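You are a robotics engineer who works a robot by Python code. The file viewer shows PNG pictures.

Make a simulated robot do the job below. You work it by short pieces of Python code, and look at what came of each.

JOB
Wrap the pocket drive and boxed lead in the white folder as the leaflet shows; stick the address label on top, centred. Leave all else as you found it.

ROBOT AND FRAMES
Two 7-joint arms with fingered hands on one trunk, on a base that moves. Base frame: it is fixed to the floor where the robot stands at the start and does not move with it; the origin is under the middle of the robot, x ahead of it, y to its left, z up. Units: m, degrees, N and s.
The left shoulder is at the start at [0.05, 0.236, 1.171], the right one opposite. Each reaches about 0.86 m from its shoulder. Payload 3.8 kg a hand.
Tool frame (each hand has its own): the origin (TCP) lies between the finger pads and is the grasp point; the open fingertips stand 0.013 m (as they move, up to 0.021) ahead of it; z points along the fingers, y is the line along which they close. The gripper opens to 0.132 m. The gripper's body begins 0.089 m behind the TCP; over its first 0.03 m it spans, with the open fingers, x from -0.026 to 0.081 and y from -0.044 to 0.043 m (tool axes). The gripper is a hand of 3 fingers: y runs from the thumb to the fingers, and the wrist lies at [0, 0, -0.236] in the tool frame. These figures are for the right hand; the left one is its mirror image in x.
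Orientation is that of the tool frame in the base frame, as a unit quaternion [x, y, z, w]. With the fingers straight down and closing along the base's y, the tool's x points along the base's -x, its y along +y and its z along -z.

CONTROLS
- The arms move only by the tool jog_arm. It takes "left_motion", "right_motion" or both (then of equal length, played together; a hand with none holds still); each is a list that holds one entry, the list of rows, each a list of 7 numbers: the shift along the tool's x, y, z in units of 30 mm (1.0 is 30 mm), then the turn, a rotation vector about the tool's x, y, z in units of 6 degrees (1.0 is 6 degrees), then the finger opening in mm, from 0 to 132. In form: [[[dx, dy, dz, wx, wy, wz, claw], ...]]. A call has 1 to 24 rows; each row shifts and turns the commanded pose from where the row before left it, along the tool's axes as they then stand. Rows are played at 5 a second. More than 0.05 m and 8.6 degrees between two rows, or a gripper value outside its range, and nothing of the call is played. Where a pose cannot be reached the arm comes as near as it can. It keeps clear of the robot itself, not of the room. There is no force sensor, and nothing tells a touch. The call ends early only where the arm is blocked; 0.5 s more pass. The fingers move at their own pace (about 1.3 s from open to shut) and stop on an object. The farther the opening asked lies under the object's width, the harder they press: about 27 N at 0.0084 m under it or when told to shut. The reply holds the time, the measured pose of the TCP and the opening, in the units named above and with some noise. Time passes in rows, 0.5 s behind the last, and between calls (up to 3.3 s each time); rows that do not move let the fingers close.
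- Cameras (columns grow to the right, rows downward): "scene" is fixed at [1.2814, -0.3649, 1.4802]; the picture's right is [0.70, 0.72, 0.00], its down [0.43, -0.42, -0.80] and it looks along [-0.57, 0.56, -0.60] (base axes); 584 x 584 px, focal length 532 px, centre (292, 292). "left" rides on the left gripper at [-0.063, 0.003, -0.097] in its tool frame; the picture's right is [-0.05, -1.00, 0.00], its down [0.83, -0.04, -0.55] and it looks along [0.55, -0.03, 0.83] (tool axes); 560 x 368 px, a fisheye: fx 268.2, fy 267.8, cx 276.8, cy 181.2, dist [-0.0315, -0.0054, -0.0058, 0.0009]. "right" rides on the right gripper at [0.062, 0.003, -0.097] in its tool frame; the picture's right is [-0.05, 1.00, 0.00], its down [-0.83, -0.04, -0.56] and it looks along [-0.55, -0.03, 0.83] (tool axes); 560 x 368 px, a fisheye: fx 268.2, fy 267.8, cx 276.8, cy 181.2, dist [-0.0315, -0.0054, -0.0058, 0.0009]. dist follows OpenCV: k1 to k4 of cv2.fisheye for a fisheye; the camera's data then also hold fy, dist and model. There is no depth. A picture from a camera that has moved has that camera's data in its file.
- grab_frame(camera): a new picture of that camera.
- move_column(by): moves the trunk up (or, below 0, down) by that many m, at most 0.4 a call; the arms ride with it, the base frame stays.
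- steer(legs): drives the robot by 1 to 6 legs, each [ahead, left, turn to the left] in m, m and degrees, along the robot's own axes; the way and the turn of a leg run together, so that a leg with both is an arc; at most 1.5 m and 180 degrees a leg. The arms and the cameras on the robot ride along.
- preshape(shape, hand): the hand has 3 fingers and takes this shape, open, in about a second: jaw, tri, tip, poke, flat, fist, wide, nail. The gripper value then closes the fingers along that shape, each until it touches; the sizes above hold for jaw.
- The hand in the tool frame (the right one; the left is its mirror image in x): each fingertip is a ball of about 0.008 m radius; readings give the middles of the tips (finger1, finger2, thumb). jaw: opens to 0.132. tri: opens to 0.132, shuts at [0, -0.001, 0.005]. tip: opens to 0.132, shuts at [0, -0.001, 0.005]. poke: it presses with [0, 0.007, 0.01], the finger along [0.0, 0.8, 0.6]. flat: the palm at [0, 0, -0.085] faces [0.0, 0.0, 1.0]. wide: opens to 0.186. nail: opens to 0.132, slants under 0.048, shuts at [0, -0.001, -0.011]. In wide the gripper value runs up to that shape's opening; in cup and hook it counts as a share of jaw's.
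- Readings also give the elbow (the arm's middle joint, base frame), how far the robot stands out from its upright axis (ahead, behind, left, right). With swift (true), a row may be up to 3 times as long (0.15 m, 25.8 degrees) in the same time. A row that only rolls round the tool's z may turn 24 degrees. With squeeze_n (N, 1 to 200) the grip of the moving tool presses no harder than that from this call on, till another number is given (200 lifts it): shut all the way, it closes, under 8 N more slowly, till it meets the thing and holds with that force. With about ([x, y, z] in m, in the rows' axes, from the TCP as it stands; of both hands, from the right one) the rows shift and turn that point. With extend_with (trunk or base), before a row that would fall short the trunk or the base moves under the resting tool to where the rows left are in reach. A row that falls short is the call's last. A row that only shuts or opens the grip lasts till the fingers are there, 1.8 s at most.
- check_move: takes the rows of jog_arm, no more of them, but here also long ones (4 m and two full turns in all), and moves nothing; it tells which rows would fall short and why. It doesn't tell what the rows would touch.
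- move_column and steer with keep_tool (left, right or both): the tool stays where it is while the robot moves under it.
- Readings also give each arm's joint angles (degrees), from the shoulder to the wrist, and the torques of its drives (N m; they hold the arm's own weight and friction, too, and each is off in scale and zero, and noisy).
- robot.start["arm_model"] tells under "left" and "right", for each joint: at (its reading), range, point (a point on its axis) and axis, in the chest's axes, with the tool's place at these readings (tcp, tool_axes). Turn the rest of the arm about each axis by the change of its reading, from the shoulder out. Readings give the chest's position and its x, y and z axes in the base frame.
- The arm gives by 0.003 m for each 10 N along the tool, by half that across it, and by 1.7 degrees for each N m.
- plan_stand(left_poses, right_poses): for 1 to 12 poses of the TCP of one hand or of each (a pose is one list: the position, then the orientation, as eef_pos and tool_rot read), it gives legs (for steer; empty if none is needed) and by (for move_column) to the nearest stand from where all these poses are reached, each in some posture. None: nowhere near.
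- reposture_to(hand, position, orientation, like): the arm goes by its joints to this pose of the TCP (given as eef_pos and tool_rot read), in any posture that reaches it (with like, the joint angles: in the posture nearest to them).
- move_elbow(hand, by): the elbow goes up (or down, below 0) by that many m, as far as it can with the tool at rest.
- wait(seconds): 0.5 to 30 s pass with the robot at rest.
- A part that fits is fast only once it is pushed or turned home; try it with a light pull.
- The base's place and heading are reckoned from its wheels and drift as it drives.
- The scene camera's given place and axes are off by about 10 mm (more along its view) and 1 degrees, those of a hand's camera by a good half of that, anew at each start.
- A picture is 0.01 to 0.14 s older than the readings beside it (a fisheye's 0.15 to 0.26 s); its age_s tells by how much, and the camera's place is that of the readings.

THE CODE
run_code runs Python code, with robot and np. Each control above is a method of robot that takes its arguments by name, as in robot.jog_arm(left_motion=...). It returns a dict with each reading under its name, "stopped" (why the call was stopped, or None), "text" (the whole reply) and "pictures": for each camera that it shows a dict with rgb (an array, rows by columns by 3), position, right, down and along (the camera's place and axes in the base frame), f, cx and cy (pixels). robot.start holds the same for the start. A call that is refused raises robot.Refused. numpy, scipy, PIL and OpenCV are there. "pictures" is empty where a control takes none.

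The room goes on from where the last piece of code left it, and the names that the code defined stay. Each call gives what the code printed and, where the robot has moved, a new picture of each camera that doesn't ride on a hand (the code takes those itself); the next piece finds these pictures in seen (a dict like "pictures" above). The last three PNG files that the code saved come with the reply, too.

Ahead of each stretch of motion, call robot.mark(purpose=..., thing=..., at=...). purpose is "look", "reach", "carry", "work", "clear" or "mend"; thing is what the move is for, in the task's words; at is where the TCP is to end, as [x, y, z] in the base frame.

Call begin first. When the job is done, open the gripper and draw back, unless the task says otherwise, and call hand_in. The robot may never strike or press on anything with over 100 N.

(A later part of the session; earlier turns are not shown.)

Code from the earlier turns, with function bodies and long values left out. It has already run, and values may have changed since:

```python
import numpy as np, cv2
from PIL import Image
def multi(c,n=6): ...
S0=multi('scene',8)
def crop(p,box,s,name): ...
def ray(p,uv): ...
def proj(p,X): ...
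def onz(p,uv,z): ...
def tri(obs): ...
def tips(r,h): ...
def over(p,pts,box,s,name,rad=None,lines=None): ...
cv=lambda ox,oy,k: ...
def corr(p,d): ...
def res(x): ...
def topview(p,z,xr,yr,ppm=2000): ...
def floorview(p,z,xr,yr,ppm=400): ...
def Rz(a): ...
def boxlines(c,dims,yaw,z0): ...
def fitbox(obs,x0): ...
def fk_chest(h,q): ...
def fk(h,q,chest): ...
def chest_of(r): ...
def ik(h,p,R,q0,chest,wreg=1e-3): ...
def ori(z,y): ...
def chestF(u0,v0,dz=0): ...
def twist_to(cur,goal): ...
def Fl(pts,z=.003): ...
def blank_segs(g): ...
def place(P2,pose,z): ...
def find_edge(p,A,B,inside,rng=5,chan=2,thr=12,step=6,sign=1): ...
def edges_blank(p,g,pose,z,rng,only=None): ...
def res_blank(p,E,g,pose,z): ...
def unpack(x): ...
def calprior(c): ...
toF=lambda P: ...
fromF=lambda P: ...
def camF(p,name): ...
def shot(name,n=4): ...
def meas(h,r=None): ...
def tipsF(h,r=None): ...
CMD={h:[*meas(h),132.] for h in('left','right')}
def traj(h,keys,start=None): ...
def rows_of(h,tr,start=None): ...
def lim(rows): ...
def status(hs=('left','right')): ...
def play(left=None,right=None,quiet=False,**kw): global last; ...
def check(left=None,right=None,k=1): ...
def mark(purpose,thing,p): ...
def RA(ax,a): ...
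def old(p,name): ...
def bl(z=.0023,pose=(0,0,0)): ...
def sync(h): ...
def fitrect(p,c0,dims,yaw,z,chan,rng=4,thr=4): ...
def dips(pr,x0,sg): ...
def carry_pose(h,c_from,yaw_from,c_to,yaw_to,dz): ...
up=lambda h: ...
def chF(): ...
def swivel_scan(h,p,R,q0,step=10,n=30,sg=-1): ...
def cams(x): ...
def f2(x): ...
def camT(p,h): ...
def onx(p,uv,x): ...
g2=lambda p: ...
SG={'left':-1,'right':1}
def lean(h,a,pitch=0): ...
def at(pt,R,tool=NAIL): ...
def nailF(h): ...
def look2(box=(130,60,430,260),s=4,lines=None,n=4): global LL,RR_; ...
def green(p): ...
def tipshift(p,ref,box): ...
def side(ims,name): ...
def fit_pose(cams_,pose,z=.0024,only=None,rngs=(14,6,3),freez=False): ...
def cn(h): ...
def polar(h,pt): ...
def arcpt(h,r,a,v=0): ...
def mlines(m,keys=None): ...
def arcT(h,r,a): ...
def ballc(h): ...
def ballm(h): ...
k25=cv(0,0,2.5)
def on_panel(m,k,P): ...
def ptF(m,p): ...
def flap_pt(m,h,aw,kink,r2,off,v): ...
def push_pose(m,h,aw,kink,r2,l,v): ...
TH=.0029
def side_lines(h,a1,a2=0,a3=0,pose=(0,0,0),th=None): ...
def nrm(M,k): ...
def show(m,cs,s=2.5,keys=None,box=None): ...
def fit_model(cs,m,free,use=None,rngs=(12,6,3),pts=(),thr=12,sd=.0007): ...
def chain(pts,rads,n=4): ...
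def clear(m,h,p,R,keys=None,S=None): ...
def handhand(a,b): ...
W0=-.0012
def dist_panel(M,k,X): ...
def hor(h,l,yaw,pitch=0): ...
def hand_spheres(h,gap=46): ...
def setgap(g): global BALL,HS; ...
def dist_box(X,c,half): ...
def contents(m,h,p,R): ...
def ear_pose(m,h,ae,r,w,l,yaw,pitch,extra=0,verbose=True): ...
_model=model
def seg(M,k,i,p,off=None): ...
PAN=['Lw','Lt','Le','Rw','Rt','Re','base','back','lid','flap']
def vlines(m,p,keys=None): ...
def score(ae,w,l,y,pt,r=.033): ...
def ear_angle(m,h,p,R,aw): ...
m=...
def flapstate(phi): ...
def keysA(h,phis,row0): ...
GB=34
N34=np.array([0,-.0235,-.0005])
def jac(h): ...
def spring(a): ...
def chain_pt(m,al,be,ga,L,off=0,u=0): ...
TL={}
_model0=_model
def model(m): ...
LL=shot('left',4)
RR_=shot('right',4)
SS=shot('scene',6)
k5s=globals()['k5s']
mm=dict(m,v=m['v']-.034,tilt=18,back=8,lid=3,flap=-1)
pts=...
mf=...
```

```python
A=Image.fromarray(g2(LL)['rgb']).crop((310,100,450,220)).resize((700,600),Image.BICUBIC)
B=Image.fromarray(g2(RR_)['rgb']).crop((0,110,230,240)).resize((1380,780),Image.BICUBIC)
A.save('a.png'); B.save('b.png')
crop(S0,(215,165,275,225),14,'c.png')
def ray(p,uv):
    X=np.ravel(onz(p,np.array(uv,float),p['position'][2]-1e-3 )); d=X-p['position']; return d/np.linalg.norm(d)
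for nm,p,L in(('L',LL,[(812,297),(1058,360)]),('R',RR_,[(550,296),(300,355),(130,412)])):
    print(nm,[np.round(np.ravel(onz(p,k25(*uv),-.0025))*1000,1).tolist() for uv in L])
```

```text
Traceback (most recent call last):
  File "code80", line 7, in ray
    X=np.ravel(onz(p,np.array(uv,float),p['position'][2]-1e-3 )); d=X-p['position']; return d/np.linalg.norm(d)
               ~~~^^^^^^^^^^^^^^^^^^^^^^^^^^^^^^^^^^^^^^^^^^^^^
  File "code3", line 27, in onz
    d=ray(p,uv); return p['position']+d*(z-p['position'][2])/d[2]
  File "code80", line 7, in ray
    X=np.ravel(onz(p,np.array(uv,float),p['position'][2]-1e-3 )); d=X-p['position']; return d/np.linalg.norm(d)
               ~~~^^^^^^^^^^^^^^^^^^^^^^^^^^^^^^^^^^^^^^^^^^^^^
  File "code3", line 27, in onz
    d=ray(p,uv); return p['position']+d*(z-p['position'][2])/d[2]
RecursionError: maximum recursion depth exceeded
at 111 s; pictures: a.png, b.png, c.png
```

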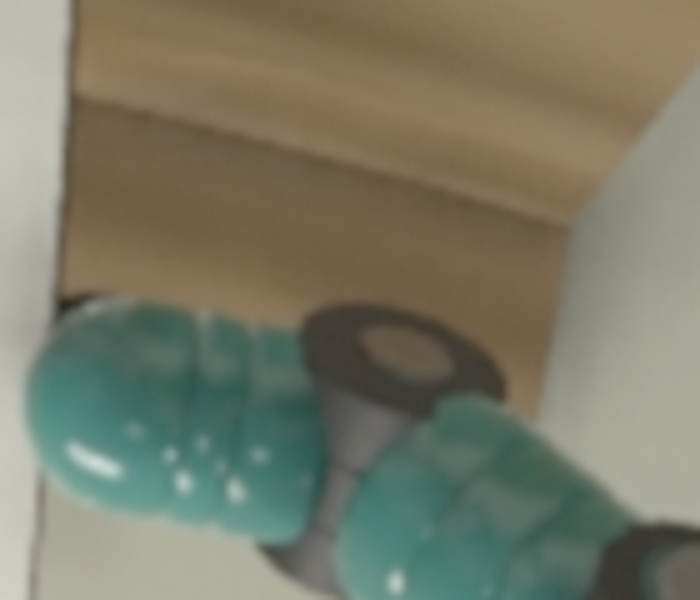

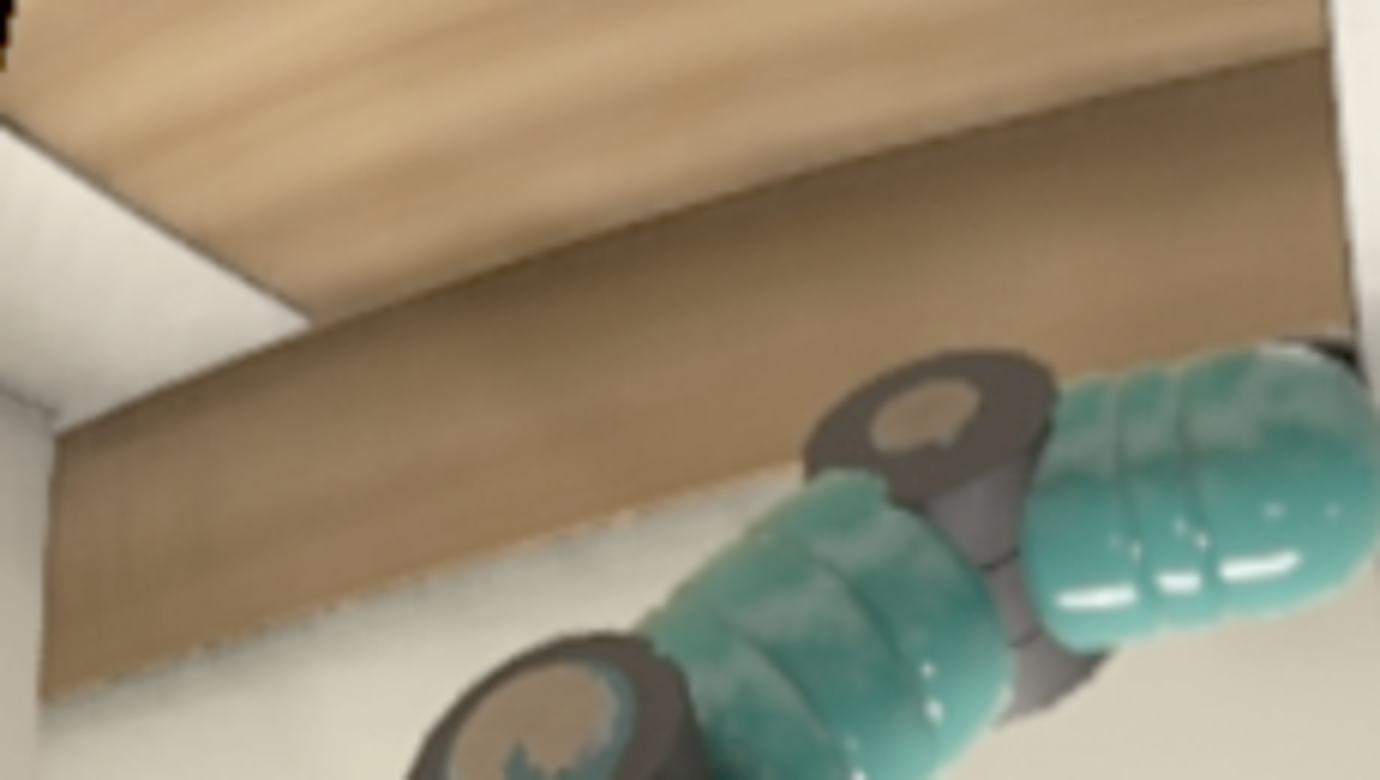

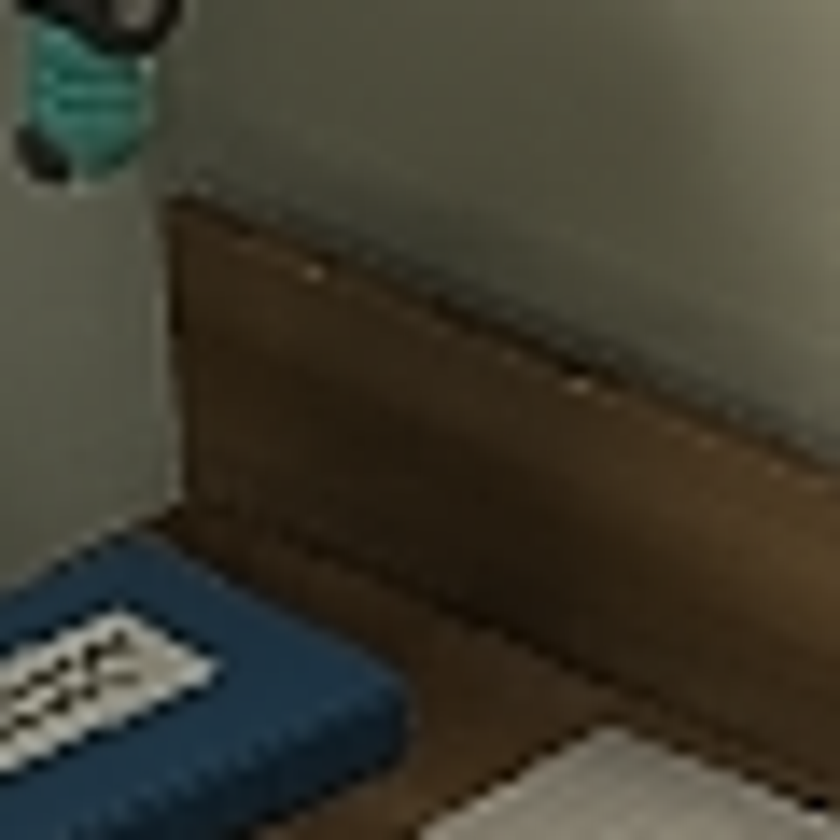

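```python
import linecache
src=''.join(linecache.getlines('code3')); i=src.index('def ray'); j=src.index('def ',i+5); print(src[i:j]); exec(src[i:j])
def onv(p,uv,v):
    d=ray(p,np.array(uv,float)); return p['position']+d*(v-p['position'][1])/d[1]
for nm,p,L in(('L',LL,[(812,297),(1058,360)]),('R',RR_,[(550,296),(300,355),(130,412)])):
    print(nm,[np.round(onz(p,k25(*uv),-.0025)*1000,1).tolist() for uv in L])
kb=cv(0,110,6)
for v in(.345,.349): print(v,[np.round(onv(RR_,kb(*uv),v)*1000,1).tolist() for uv in[(800,458),(400,582),(45,700)]])
print('scene',[np.round(onz(SS,k5s(*uv),-.0025)*1000,1).tolist() for uv in[(742,153),(1250,378)]],[np.round(onv(SS,k5s(*uv),.347)*1000,1).tolist() for uv in[(733,50),(1250,268),(742,44)]])
```

```text
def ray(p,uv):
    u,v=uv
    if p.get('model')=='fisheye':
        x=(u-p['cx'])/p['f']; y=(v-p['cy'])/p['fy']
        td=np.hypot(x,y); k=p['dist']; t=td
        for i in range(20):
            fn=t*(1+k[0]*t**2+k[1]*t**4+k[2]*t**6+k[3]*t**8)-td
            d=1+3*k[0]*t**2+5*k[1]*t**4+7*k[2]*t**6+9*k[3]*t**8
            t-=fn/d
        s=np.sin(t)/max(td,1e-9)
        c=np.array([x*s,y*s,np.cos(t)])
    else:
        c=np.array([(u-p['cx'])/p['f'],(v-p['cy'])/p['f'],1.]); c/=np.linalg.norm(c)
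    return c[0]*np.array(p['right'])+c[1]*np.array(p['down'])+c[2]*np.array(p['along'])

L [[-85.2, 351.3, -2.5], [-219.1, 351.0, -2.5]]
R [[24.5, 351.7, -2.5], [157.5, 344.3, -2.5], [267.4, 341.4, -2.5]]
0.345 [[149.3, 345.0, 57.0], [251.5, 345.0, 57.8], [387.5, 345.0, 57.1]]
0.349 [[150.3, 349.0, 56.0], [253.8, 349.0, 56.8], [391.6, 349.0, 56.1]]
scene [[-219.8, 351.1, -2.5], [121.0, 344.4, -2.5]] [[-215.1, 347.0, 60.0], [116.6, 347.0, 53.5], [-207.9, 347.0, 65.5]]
at 111 s; pictures: none, as the robot has not moved
```

```python
TD={}
for h in SG:
    p0,R0_,_=CMD[h]; n0=p0+R0_@N34; R=hor(h,21,0,25)
    d=np.array([.0008,.2208-.1385,.0393-.113]); print(np.round(n0*1000,1))
    TD[h]=traj(h,[(10,at(n0+d,R,N34),R,GB)])
r=robot.check_move(left_motion=[rows_of('left',TD['left'])],right_motion=[rows_of('right',TD['right'])])['text']; print(r)
if 'every row is in reach' in r:
    mark('mend','lid of the white folder',TD['right'][-1][0])
    play(TD['left'],TD['right'])
    LL=shot('left',3); RR_=shot('right',3); SS=shot('scene',3)
    mm=dict(mf,v=.029,tilt=5.5,back=6,lid=1,flap=0)
    show(mm,[LL,RR_,SS])
```

```text
[-131.5  145.8  107.8]
[ 54.1 143.5 107.8]
every row is in reach
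left fingertips at the last pose, as now bent (base frame): [[0.395, 0.265, 0.856], [0.392, 0.286, 0.866], [0.345, 0.277, 0.845]]
right fingertips at the last pose, as now bent (base frame): [[0.497, 0.278, 0.855], [0.495, 0.299, 0.866], [0.543, 0.301, 0.845]]
["left joints allow a turn about the tool's z of: [110.0, -300.0]", "right joints allow a turn about the tool's z of: [220.0, -120.0]"]
t 113.1 chest [   7. -445.  356.]
left TCP [-113.2  223.7   39.9] err [-4.5 -0.8 -1.4] [-0.1  0.4  0.5] gap 0.0342 q [66.5, 36.8, -36.4, 69.4, 61.1, -66.5, -62.1] elb [-343. -130.  219.]
    tips [[-94.2, 204.6, 52.3], [-94.6, 226.5, 62.0], [-143.2, 222.9, 41.5]] tq [14.41, 1.39, 4.97, 5.1, 1.05, 1.55, -0.06]
right TCP [ 39.4 222.2  39.9] err [ 6.7 -0.5 -1.4] [-0.3 -0.2 -0.2] gap 0.034 q [90.6, 33.0, -80.1, 61.0, 83.9, -45.1, -46.5] elb [309. -96. 310.]
    tips [[19.2, 203.7, 51.6], [20.0, 225.4, 61.9], [68.3, 221.2, 42.3]] tq [16.41, 0.11, 6.66, 2.96, 0.58, 2.49, -0.16]
at 113 s; pictures: scene, a.png, b.png, c.png
```

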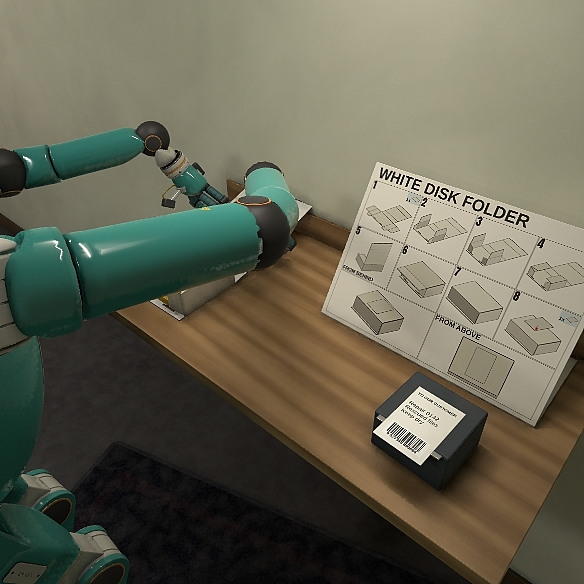

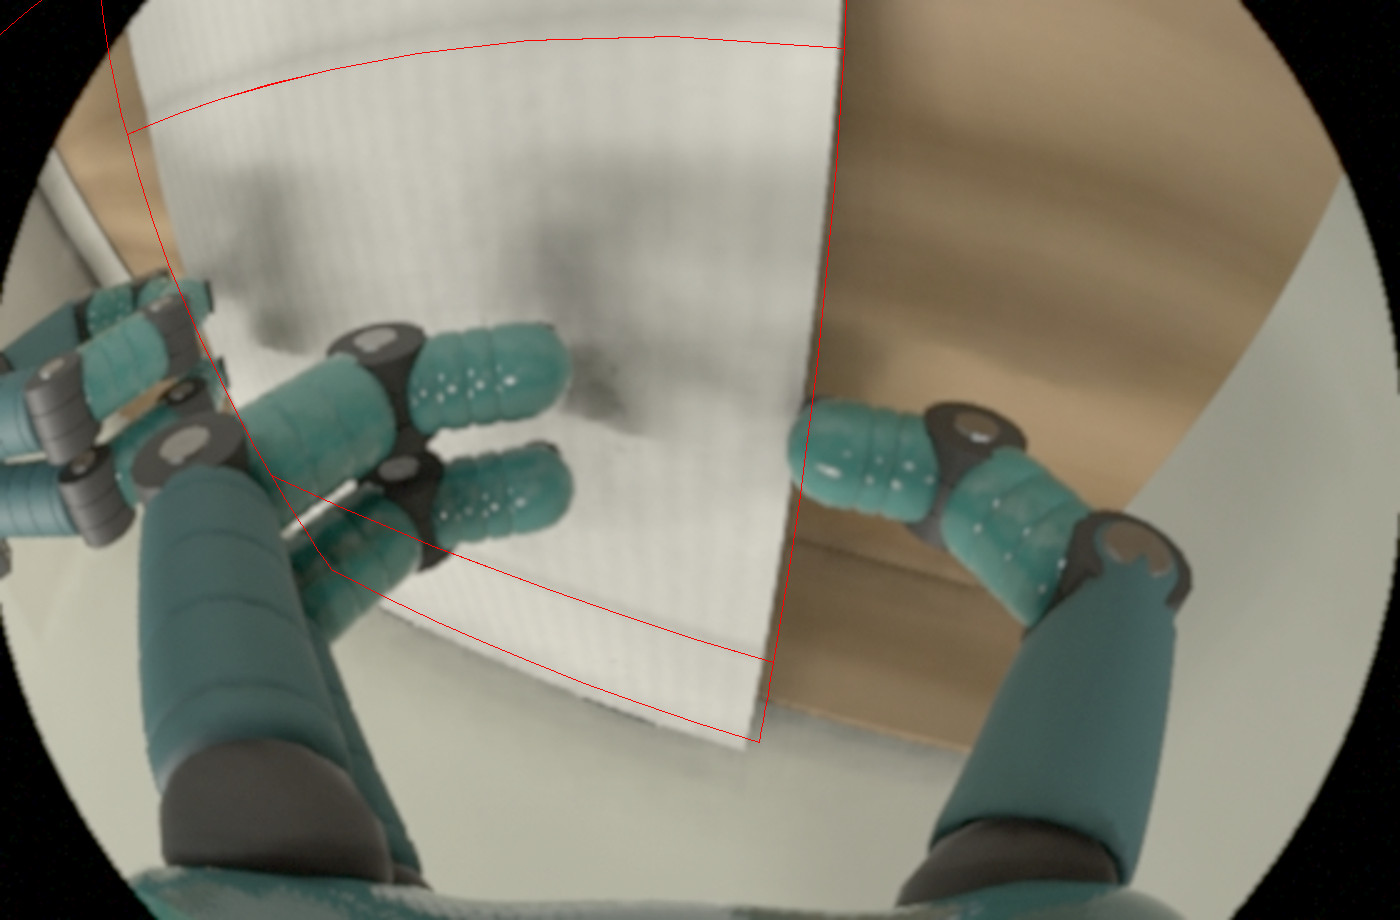

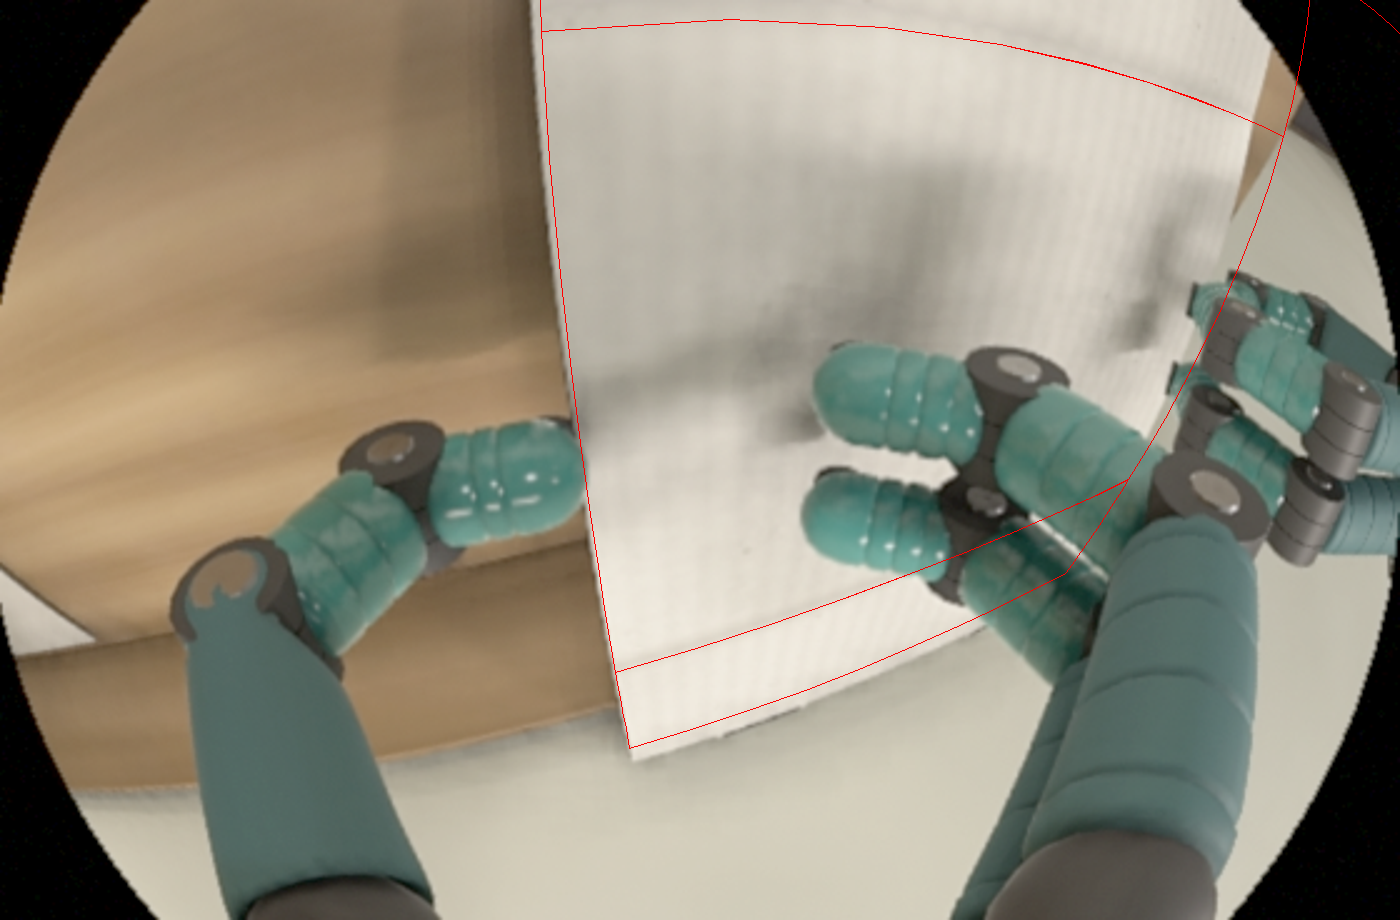

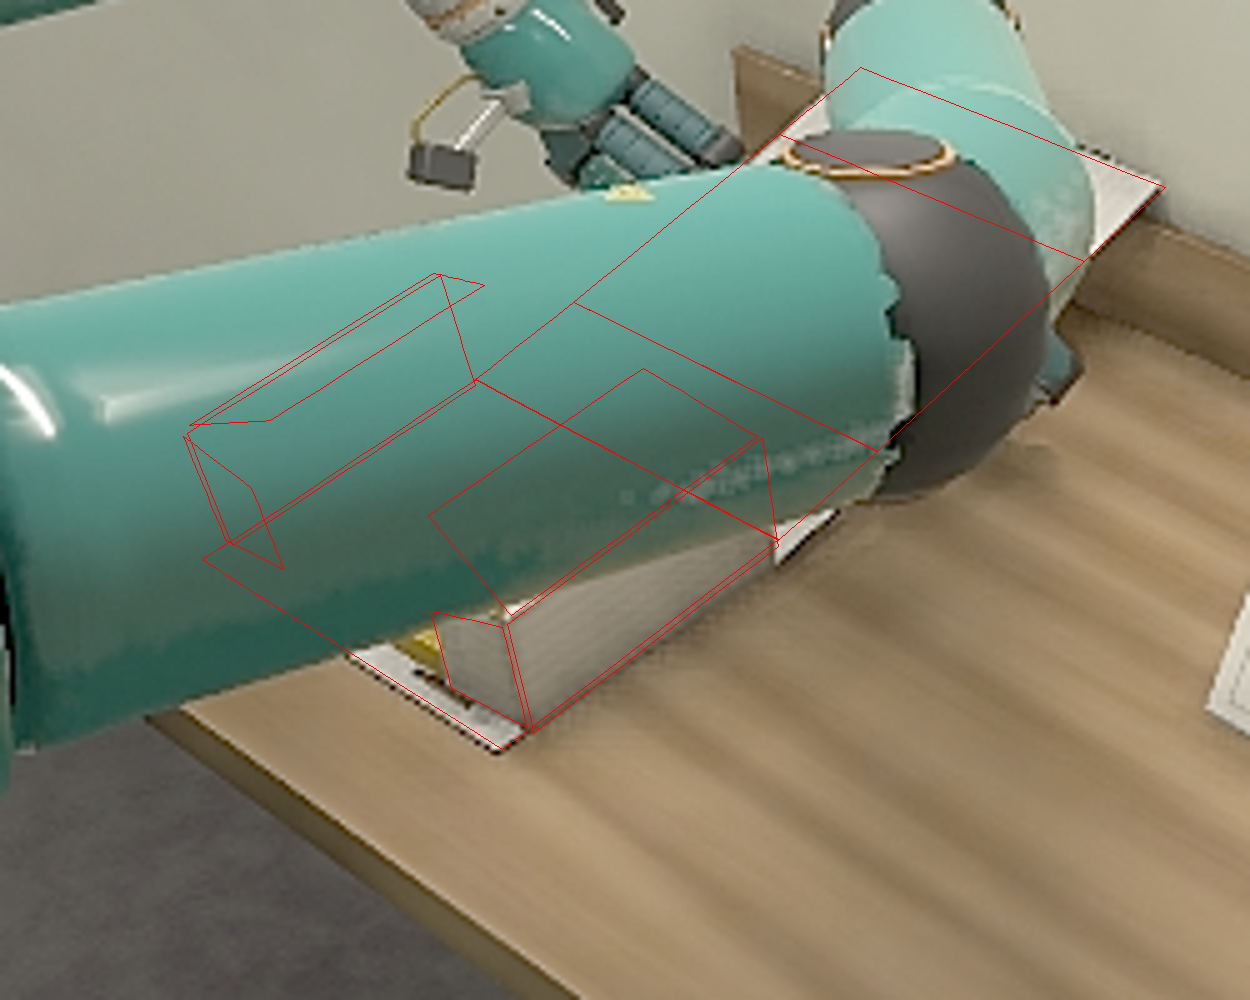

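```python
pts=[(2,'base',1,k5s(498,752)),(2,'flap',2,k5s(1166,187)),(2,'base',2,k5s(777,564)),(0,'flap',3,k25(747,750)),(1,'flap',2,k25(633,762))]
mf=fit_model([LL,RR_,SS],dict(mm,tilt=1,back=13),['u','v','yaw','tilt','back','lid','flap'],use={},pts=pts,rngs=(0,),sd=.0015)
mf=fit_model([LL,RR_,SS],mf,['u','v','yaw','tilt','back','lid','flap'],use={'back':[1,3],'lid':[1,3],'flap':[1,2,3]},pts=pts,rngs=(8,4,3),sd=.0015)
show(mf,[LL,RR_,SS])
print(np.round(model(mf)['base']*1000,1), np.round(model(mf)['flap']*1000,1))
print([np.round(onv(LL,k25(*uv),.351)*1000,1).tolist() for uv in[(763,698),(965,752)]],[np.round(onv(RR_,k25(*uv),.351)*1000,1).tolist() for uv in[(615,705),(385,760)]])
print([np.round(onz(LL,k25(*uv),-.0025)*1000,1).tolist() for uv in[(792,537),(990,597)]],[np.round(onz(RR_,k25(*uv),-.0025)*1000,1).tolist() for uv in[(585,540),(440,572)]])
```

```text
{'u': -39.8, 'v': 28.0, 'yaw': -0.9, 'tilt': 1.4, 'back': 14.2, 'lid': 0.4, 'flap': -1.0} n 26 res 0.05 [-0.3  0.   0.2  1.7 -0.  -0.7 -0.8 -0.   0.6]
{'u': -38.5, 'v': 27.5, 'yaw': -0.6, 'tilt': 1.4, 'back': 10.2, 'lid': 5.0, 'flap': 1.7} n 216 res 0.15 [-1.2  0.9 -0.3  1.6 -3.9  0.2 -0.1  0.3 -0.1]
[[-135.8  -53.    -1.2]
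 [  57.1  -55.1   -1.2]
 [  58.8   97.4    2.4]
 [-134.2   99.4    2.4]] [[-132.5  296.4   55.4]
 [  61.3  294.4   55.4]
 [  61.9  351.5   74.3]
 [-131.9  353.6   74.3]]
[[-130.7, 351.0, 56.9], [-202.0, 351.0, 58.0]] [[60.1, 351.0, 56.1], [140.8, 351.0, 56.3]]
[[-122.9, 348.8, -2.5], [-201.0, 357.4, -2.5]] [[53.2, 347.0, -2.5], [105.6, 343.4, -2.5]]
at 113 s; pictures: a.png, b.png, c.png
```

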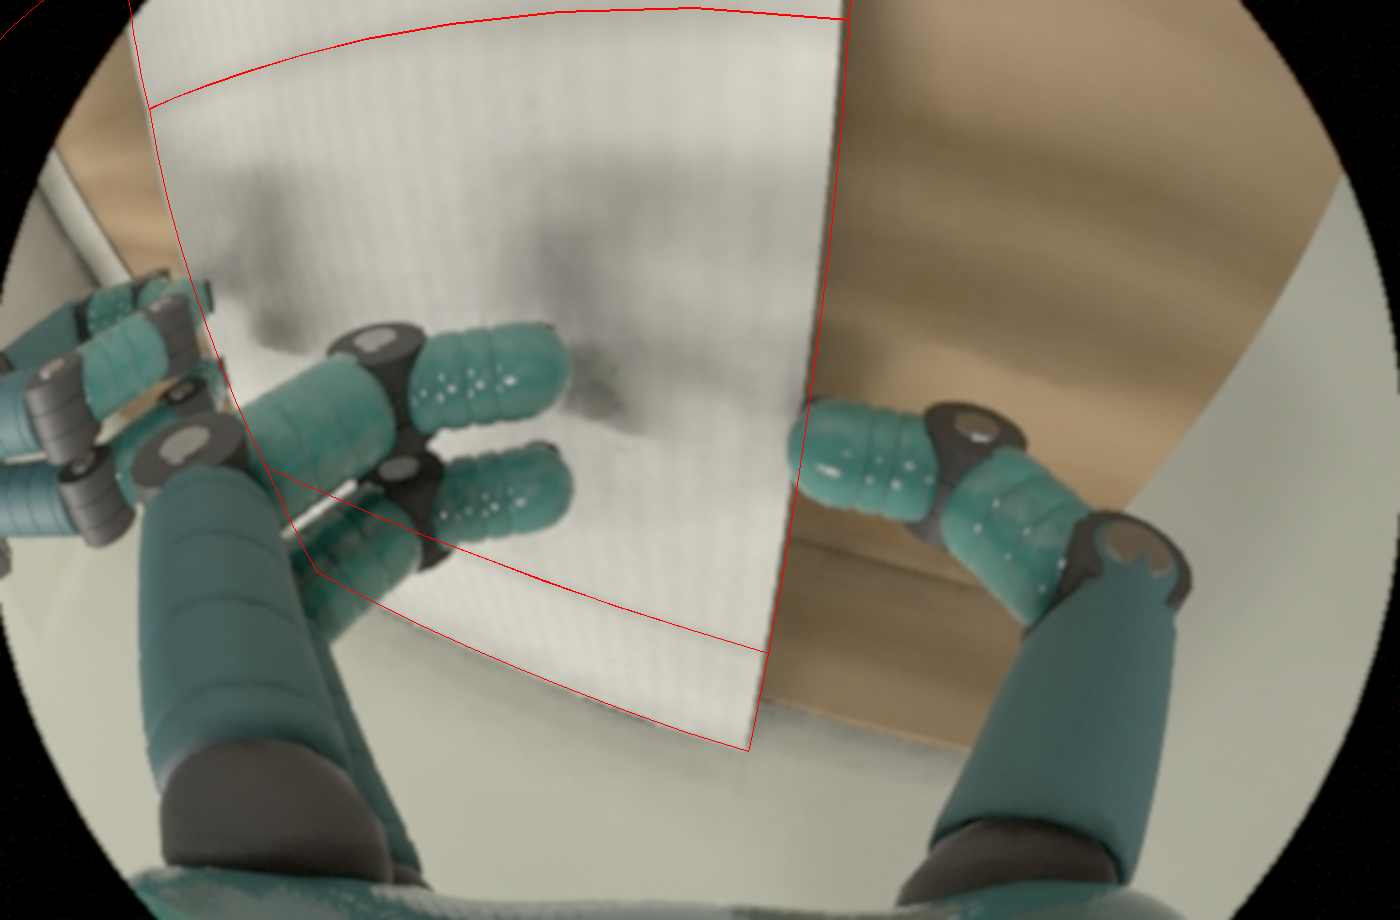

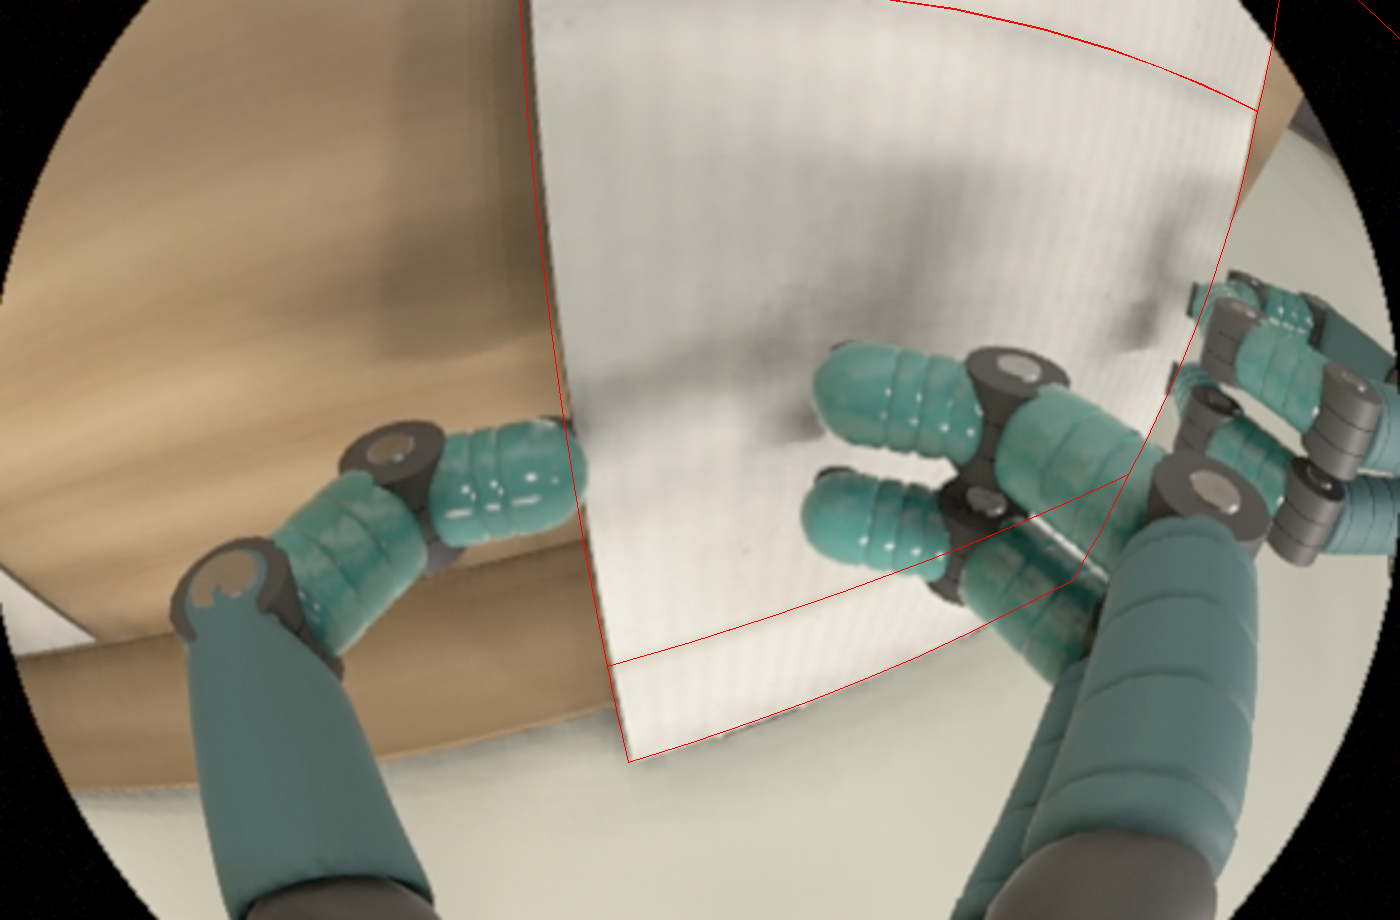

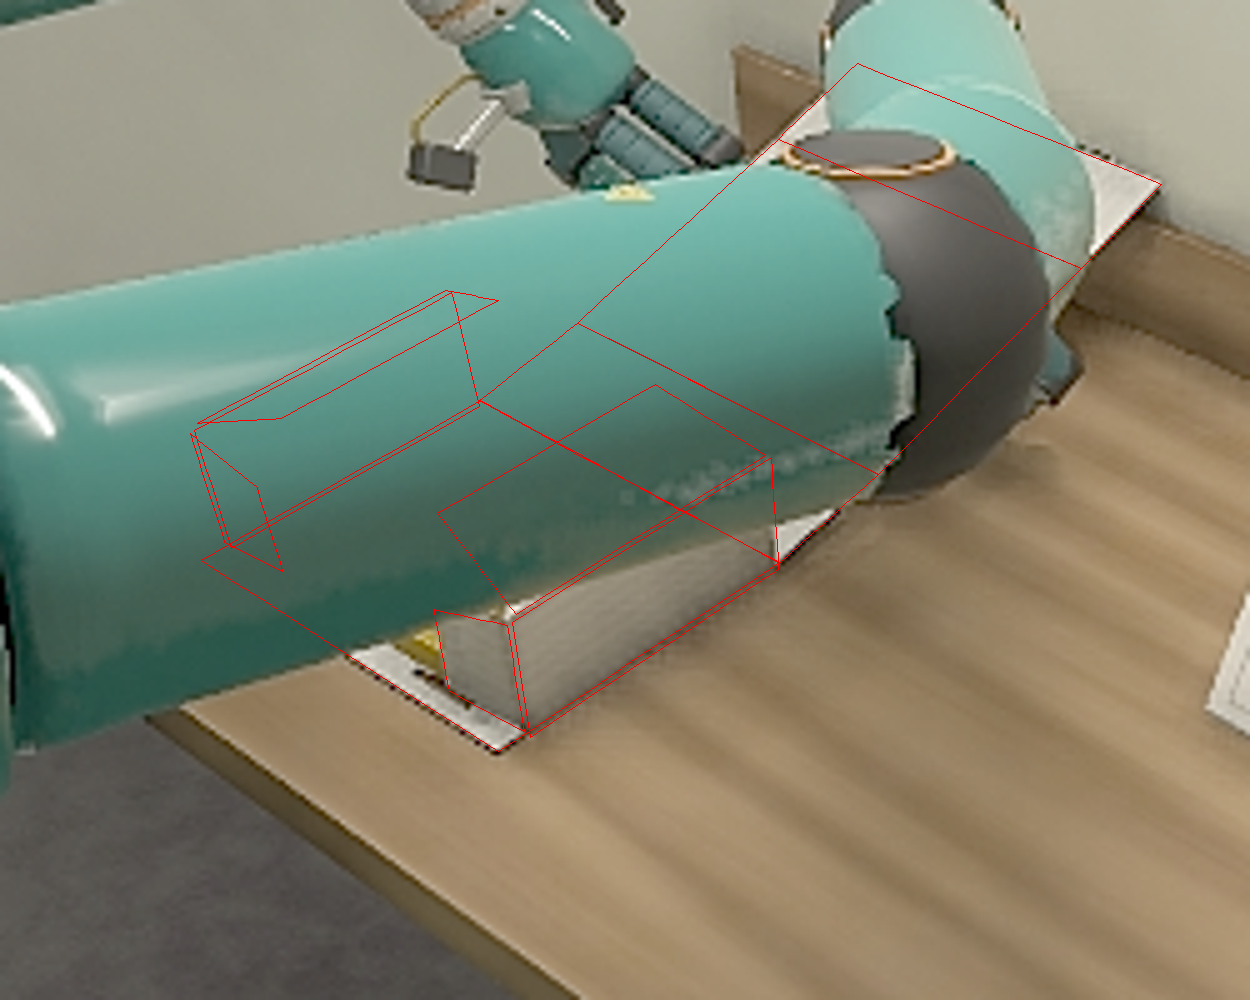

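```python
def RP(p,yaw=0,roll=0):
    a=np.radians(p); return Rz(m['yaw']+yaw)@RA('y',roll)@ori([0,np.sin(a),-np.cos(a)],[0,np.cos(a),np.sin(a)])
def fork(phi,lag,z=(.75,.55,-.35)):
    a=np.radians(phi+lag); return Rz(m['yaw'])@ori(z,[0,-np.sin(a),np.cos(a)])
B46=np.array([0,-.033,-.012])
m=dict(m,u=-.0392,v=.033,yaw=-.7,tilt=0,back=12,lid=1.5,flap=0,Lw=86,Lt=73)
print(np.round(model(m)['flap']*1000,1))
# set down
TE={}
for h in SG:
    p0,R0_,_=CMD[h]; n0=p0+R0_@N34; s=SG[h]
    K=[(3,at(n0+[0,.006,-.008],R0_,N34),R0_,GB),(5,at(n0+[s*.014,.006,-.007],R0_,N34),R0_,GB)]
    TE[h]=K
RL=fork(13,22,(.70,.52,-.49))
KL=TE['left']+[(15,at(chain_pt(m,12,1.5,0,.178,.014,-.116),RL,B46),RL,46)]
KR=TE['right']+[(9,np.array([.050,.185,.115]),hor('right',18,-18,30),GB),(14,np.array([.015,.085,.150]),hor('right',8,0,40)@RA('z',48),GB),(20,np.array([-.028,-.020,.135]),RP(48,12),GB)]
KR[2]=(9,KR[2][1],hor('right',18,0,30)@RA('z',14),GB)
TE={'left':traj('left',KL),'right':traj('right',KR)}
for h in SG: print(h,[min((v[0],k) for k,v in clear(m,h,p,R,PAN,hand_spheres(h,c)).items()) for p,R,c in TE[h]])
print([handhand(a,b) for a,b in zip(TE['left']+[TE['left'][-1]]*5,TE['right'])])
check(TE['left'],TE['right'])
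```

```text
[[-132.8  304.1   44.9]
 [  61.   301.7   44.9]
 [  61.7  360.2   58.9]
 [-132.1  362.6   58.9]]
left [(4.8, 'lid'), (1.1, 'lid'), (-0.6, 'lid'), (5.1, 'lid'), (11.7, 'lid'), (11.8, 'lid'), (11.8, 'lid'), (11.7, 'lid'), (11.8, 'lid'), (12.0, 'lid'), (12.3, 'lid'), (12.3, 'desk'), (9.8, 'desk'), (7.9, 'desk'), (6.9, 'desk')]
right [(4.3, 'lid'), (0.3, 'lid'), (-1.7, 'lid'), (2.7, 'lid'), (9.5, 'lid'), (17.6, 'lid'), (40.5, 'lid'), (68.6, 'lid'), (87.7, 'Rw'), (78.7, 'Rw'), (70.4, 'Rt'), (67.2, 'Rt'), (66.2, 'Rt'), (62.4, 'Rt'), (55.6, 'Rt'), (46.8, 'Rt'), (39.5, 'Rt'), (40.3, 'Rt'), (47.5, 'Rt'), (51.6, 'Rt')]
[49.9, 49.9, 49.9, 63.5, 77.9, 80.0, 83.6, 91.0, 103.0, 113.7, 125.1, 138.0, 152.0, 165.4, 178.7, 192.4, 207.2, 216.7, 223.0, 226.1]
left 20 (np.float64(7.0), np.float64(4.3))
right 20 (np.float64(30.3), np.float64(7.8))
every row is in reach
left fingertips at the last pose, as now bent (base frame): [[0.368, 0.312, 0.859], [0.361, 0.33, 0.872], [0.327, 0.332, 0.831]]
right fingertips at the last pose, as now bent (base frame): [[0.471, 0.055, 0.963], [0.494, 0.062, 0.964], [0.494, 0.024, 0.927]]
at 113 s; pictures: scene
```

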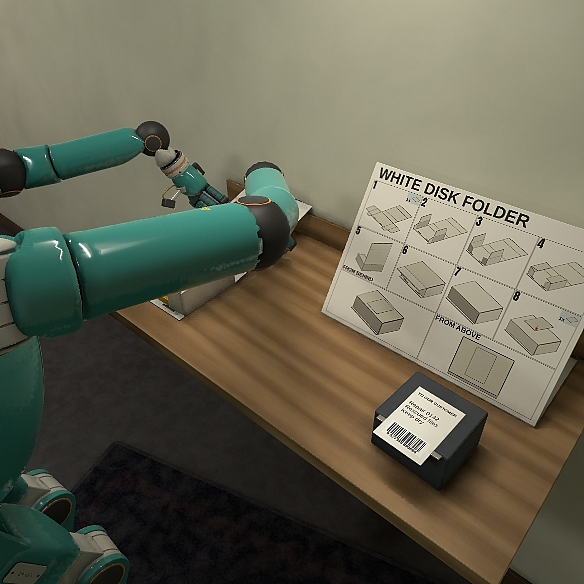

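```python
mark('clear','lid of the white folder',TE['right'][4][0])
ok=play(TE['left'][:5],TE['right'][:5],quiet=True) if False else None
mark('reach','lid edge and base of the white folder',TE['right'][-1][0])
ok=play(TE['left'],TE['right'])
if ok:
    last=robot.preshape(shape='jaw',hand='right'); CMD['right'][2]=132; status(('right',))
    LL=shot('left',3); RR_=shot('right',3); SS=shot('scene',3)
    show(m,[LL,RR_,SS])
```

```text
["left joints allow a turn about the tool's z of: [60.0, -270.0]", "right joints allow a turn about the tool's z of: [150.0, -360.0]"]
t 117.5 chest [   7. -445.  357.]
left TCP [-122.3  276.9   41.1] err [-1.1 -1.3 -0.2] [-0.  -0.2  0.2] gap 0.0436 q [61.7, 29.3, -17.2, 45.5, 89.5, -51.2, -105.1] elb [-317. -141.  187.]
    tips [[-106.6, 252.5, 60.7], [-112.0, 271.5, 73.2], [-152.5, 280.8, 26.3]] tq [12.13, 10.51, 2.84, 3.59, 0.39, 0.3, -0.13]
right TCP [-26.7 -19.8 137.5] err [1.3 0.2 2.5] [ 0.1 -0.1  0.2] gap 0.0337 q [89.0, 29.3, -77.9, 127.3, 28.8, -100.3, 98.2] elb [291. -97. 298.]
    tips [[-40.5, -13.2, 163.0], [-16.8, -9.0, 163.1], [-21.2, -45.2, 126.4]] tq [10.46, 2.66, 4.22, 1.64, -0.31, -0.1, -0.12]
right TCP [-26.8 -20.  137.6] err [1.2 0.  2.6] [-0.  -0.3  0.2] gap 0.1318 q [89.0, 29.2, -77.9, 127.3, 28.9, -100.4, 98.1] elb [291. -92. 298.]
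    tips [[-49.3, 29.9, 187.3], [-25.6, 35.3, 188.7], [-16.9, -64.3, 80.5]] tq [10.11, 3.29, 4.3, 1.73, -0.38, -0.03, -0.11]
at 118 s; pictures: scene, a.png, b.png, c.png
```

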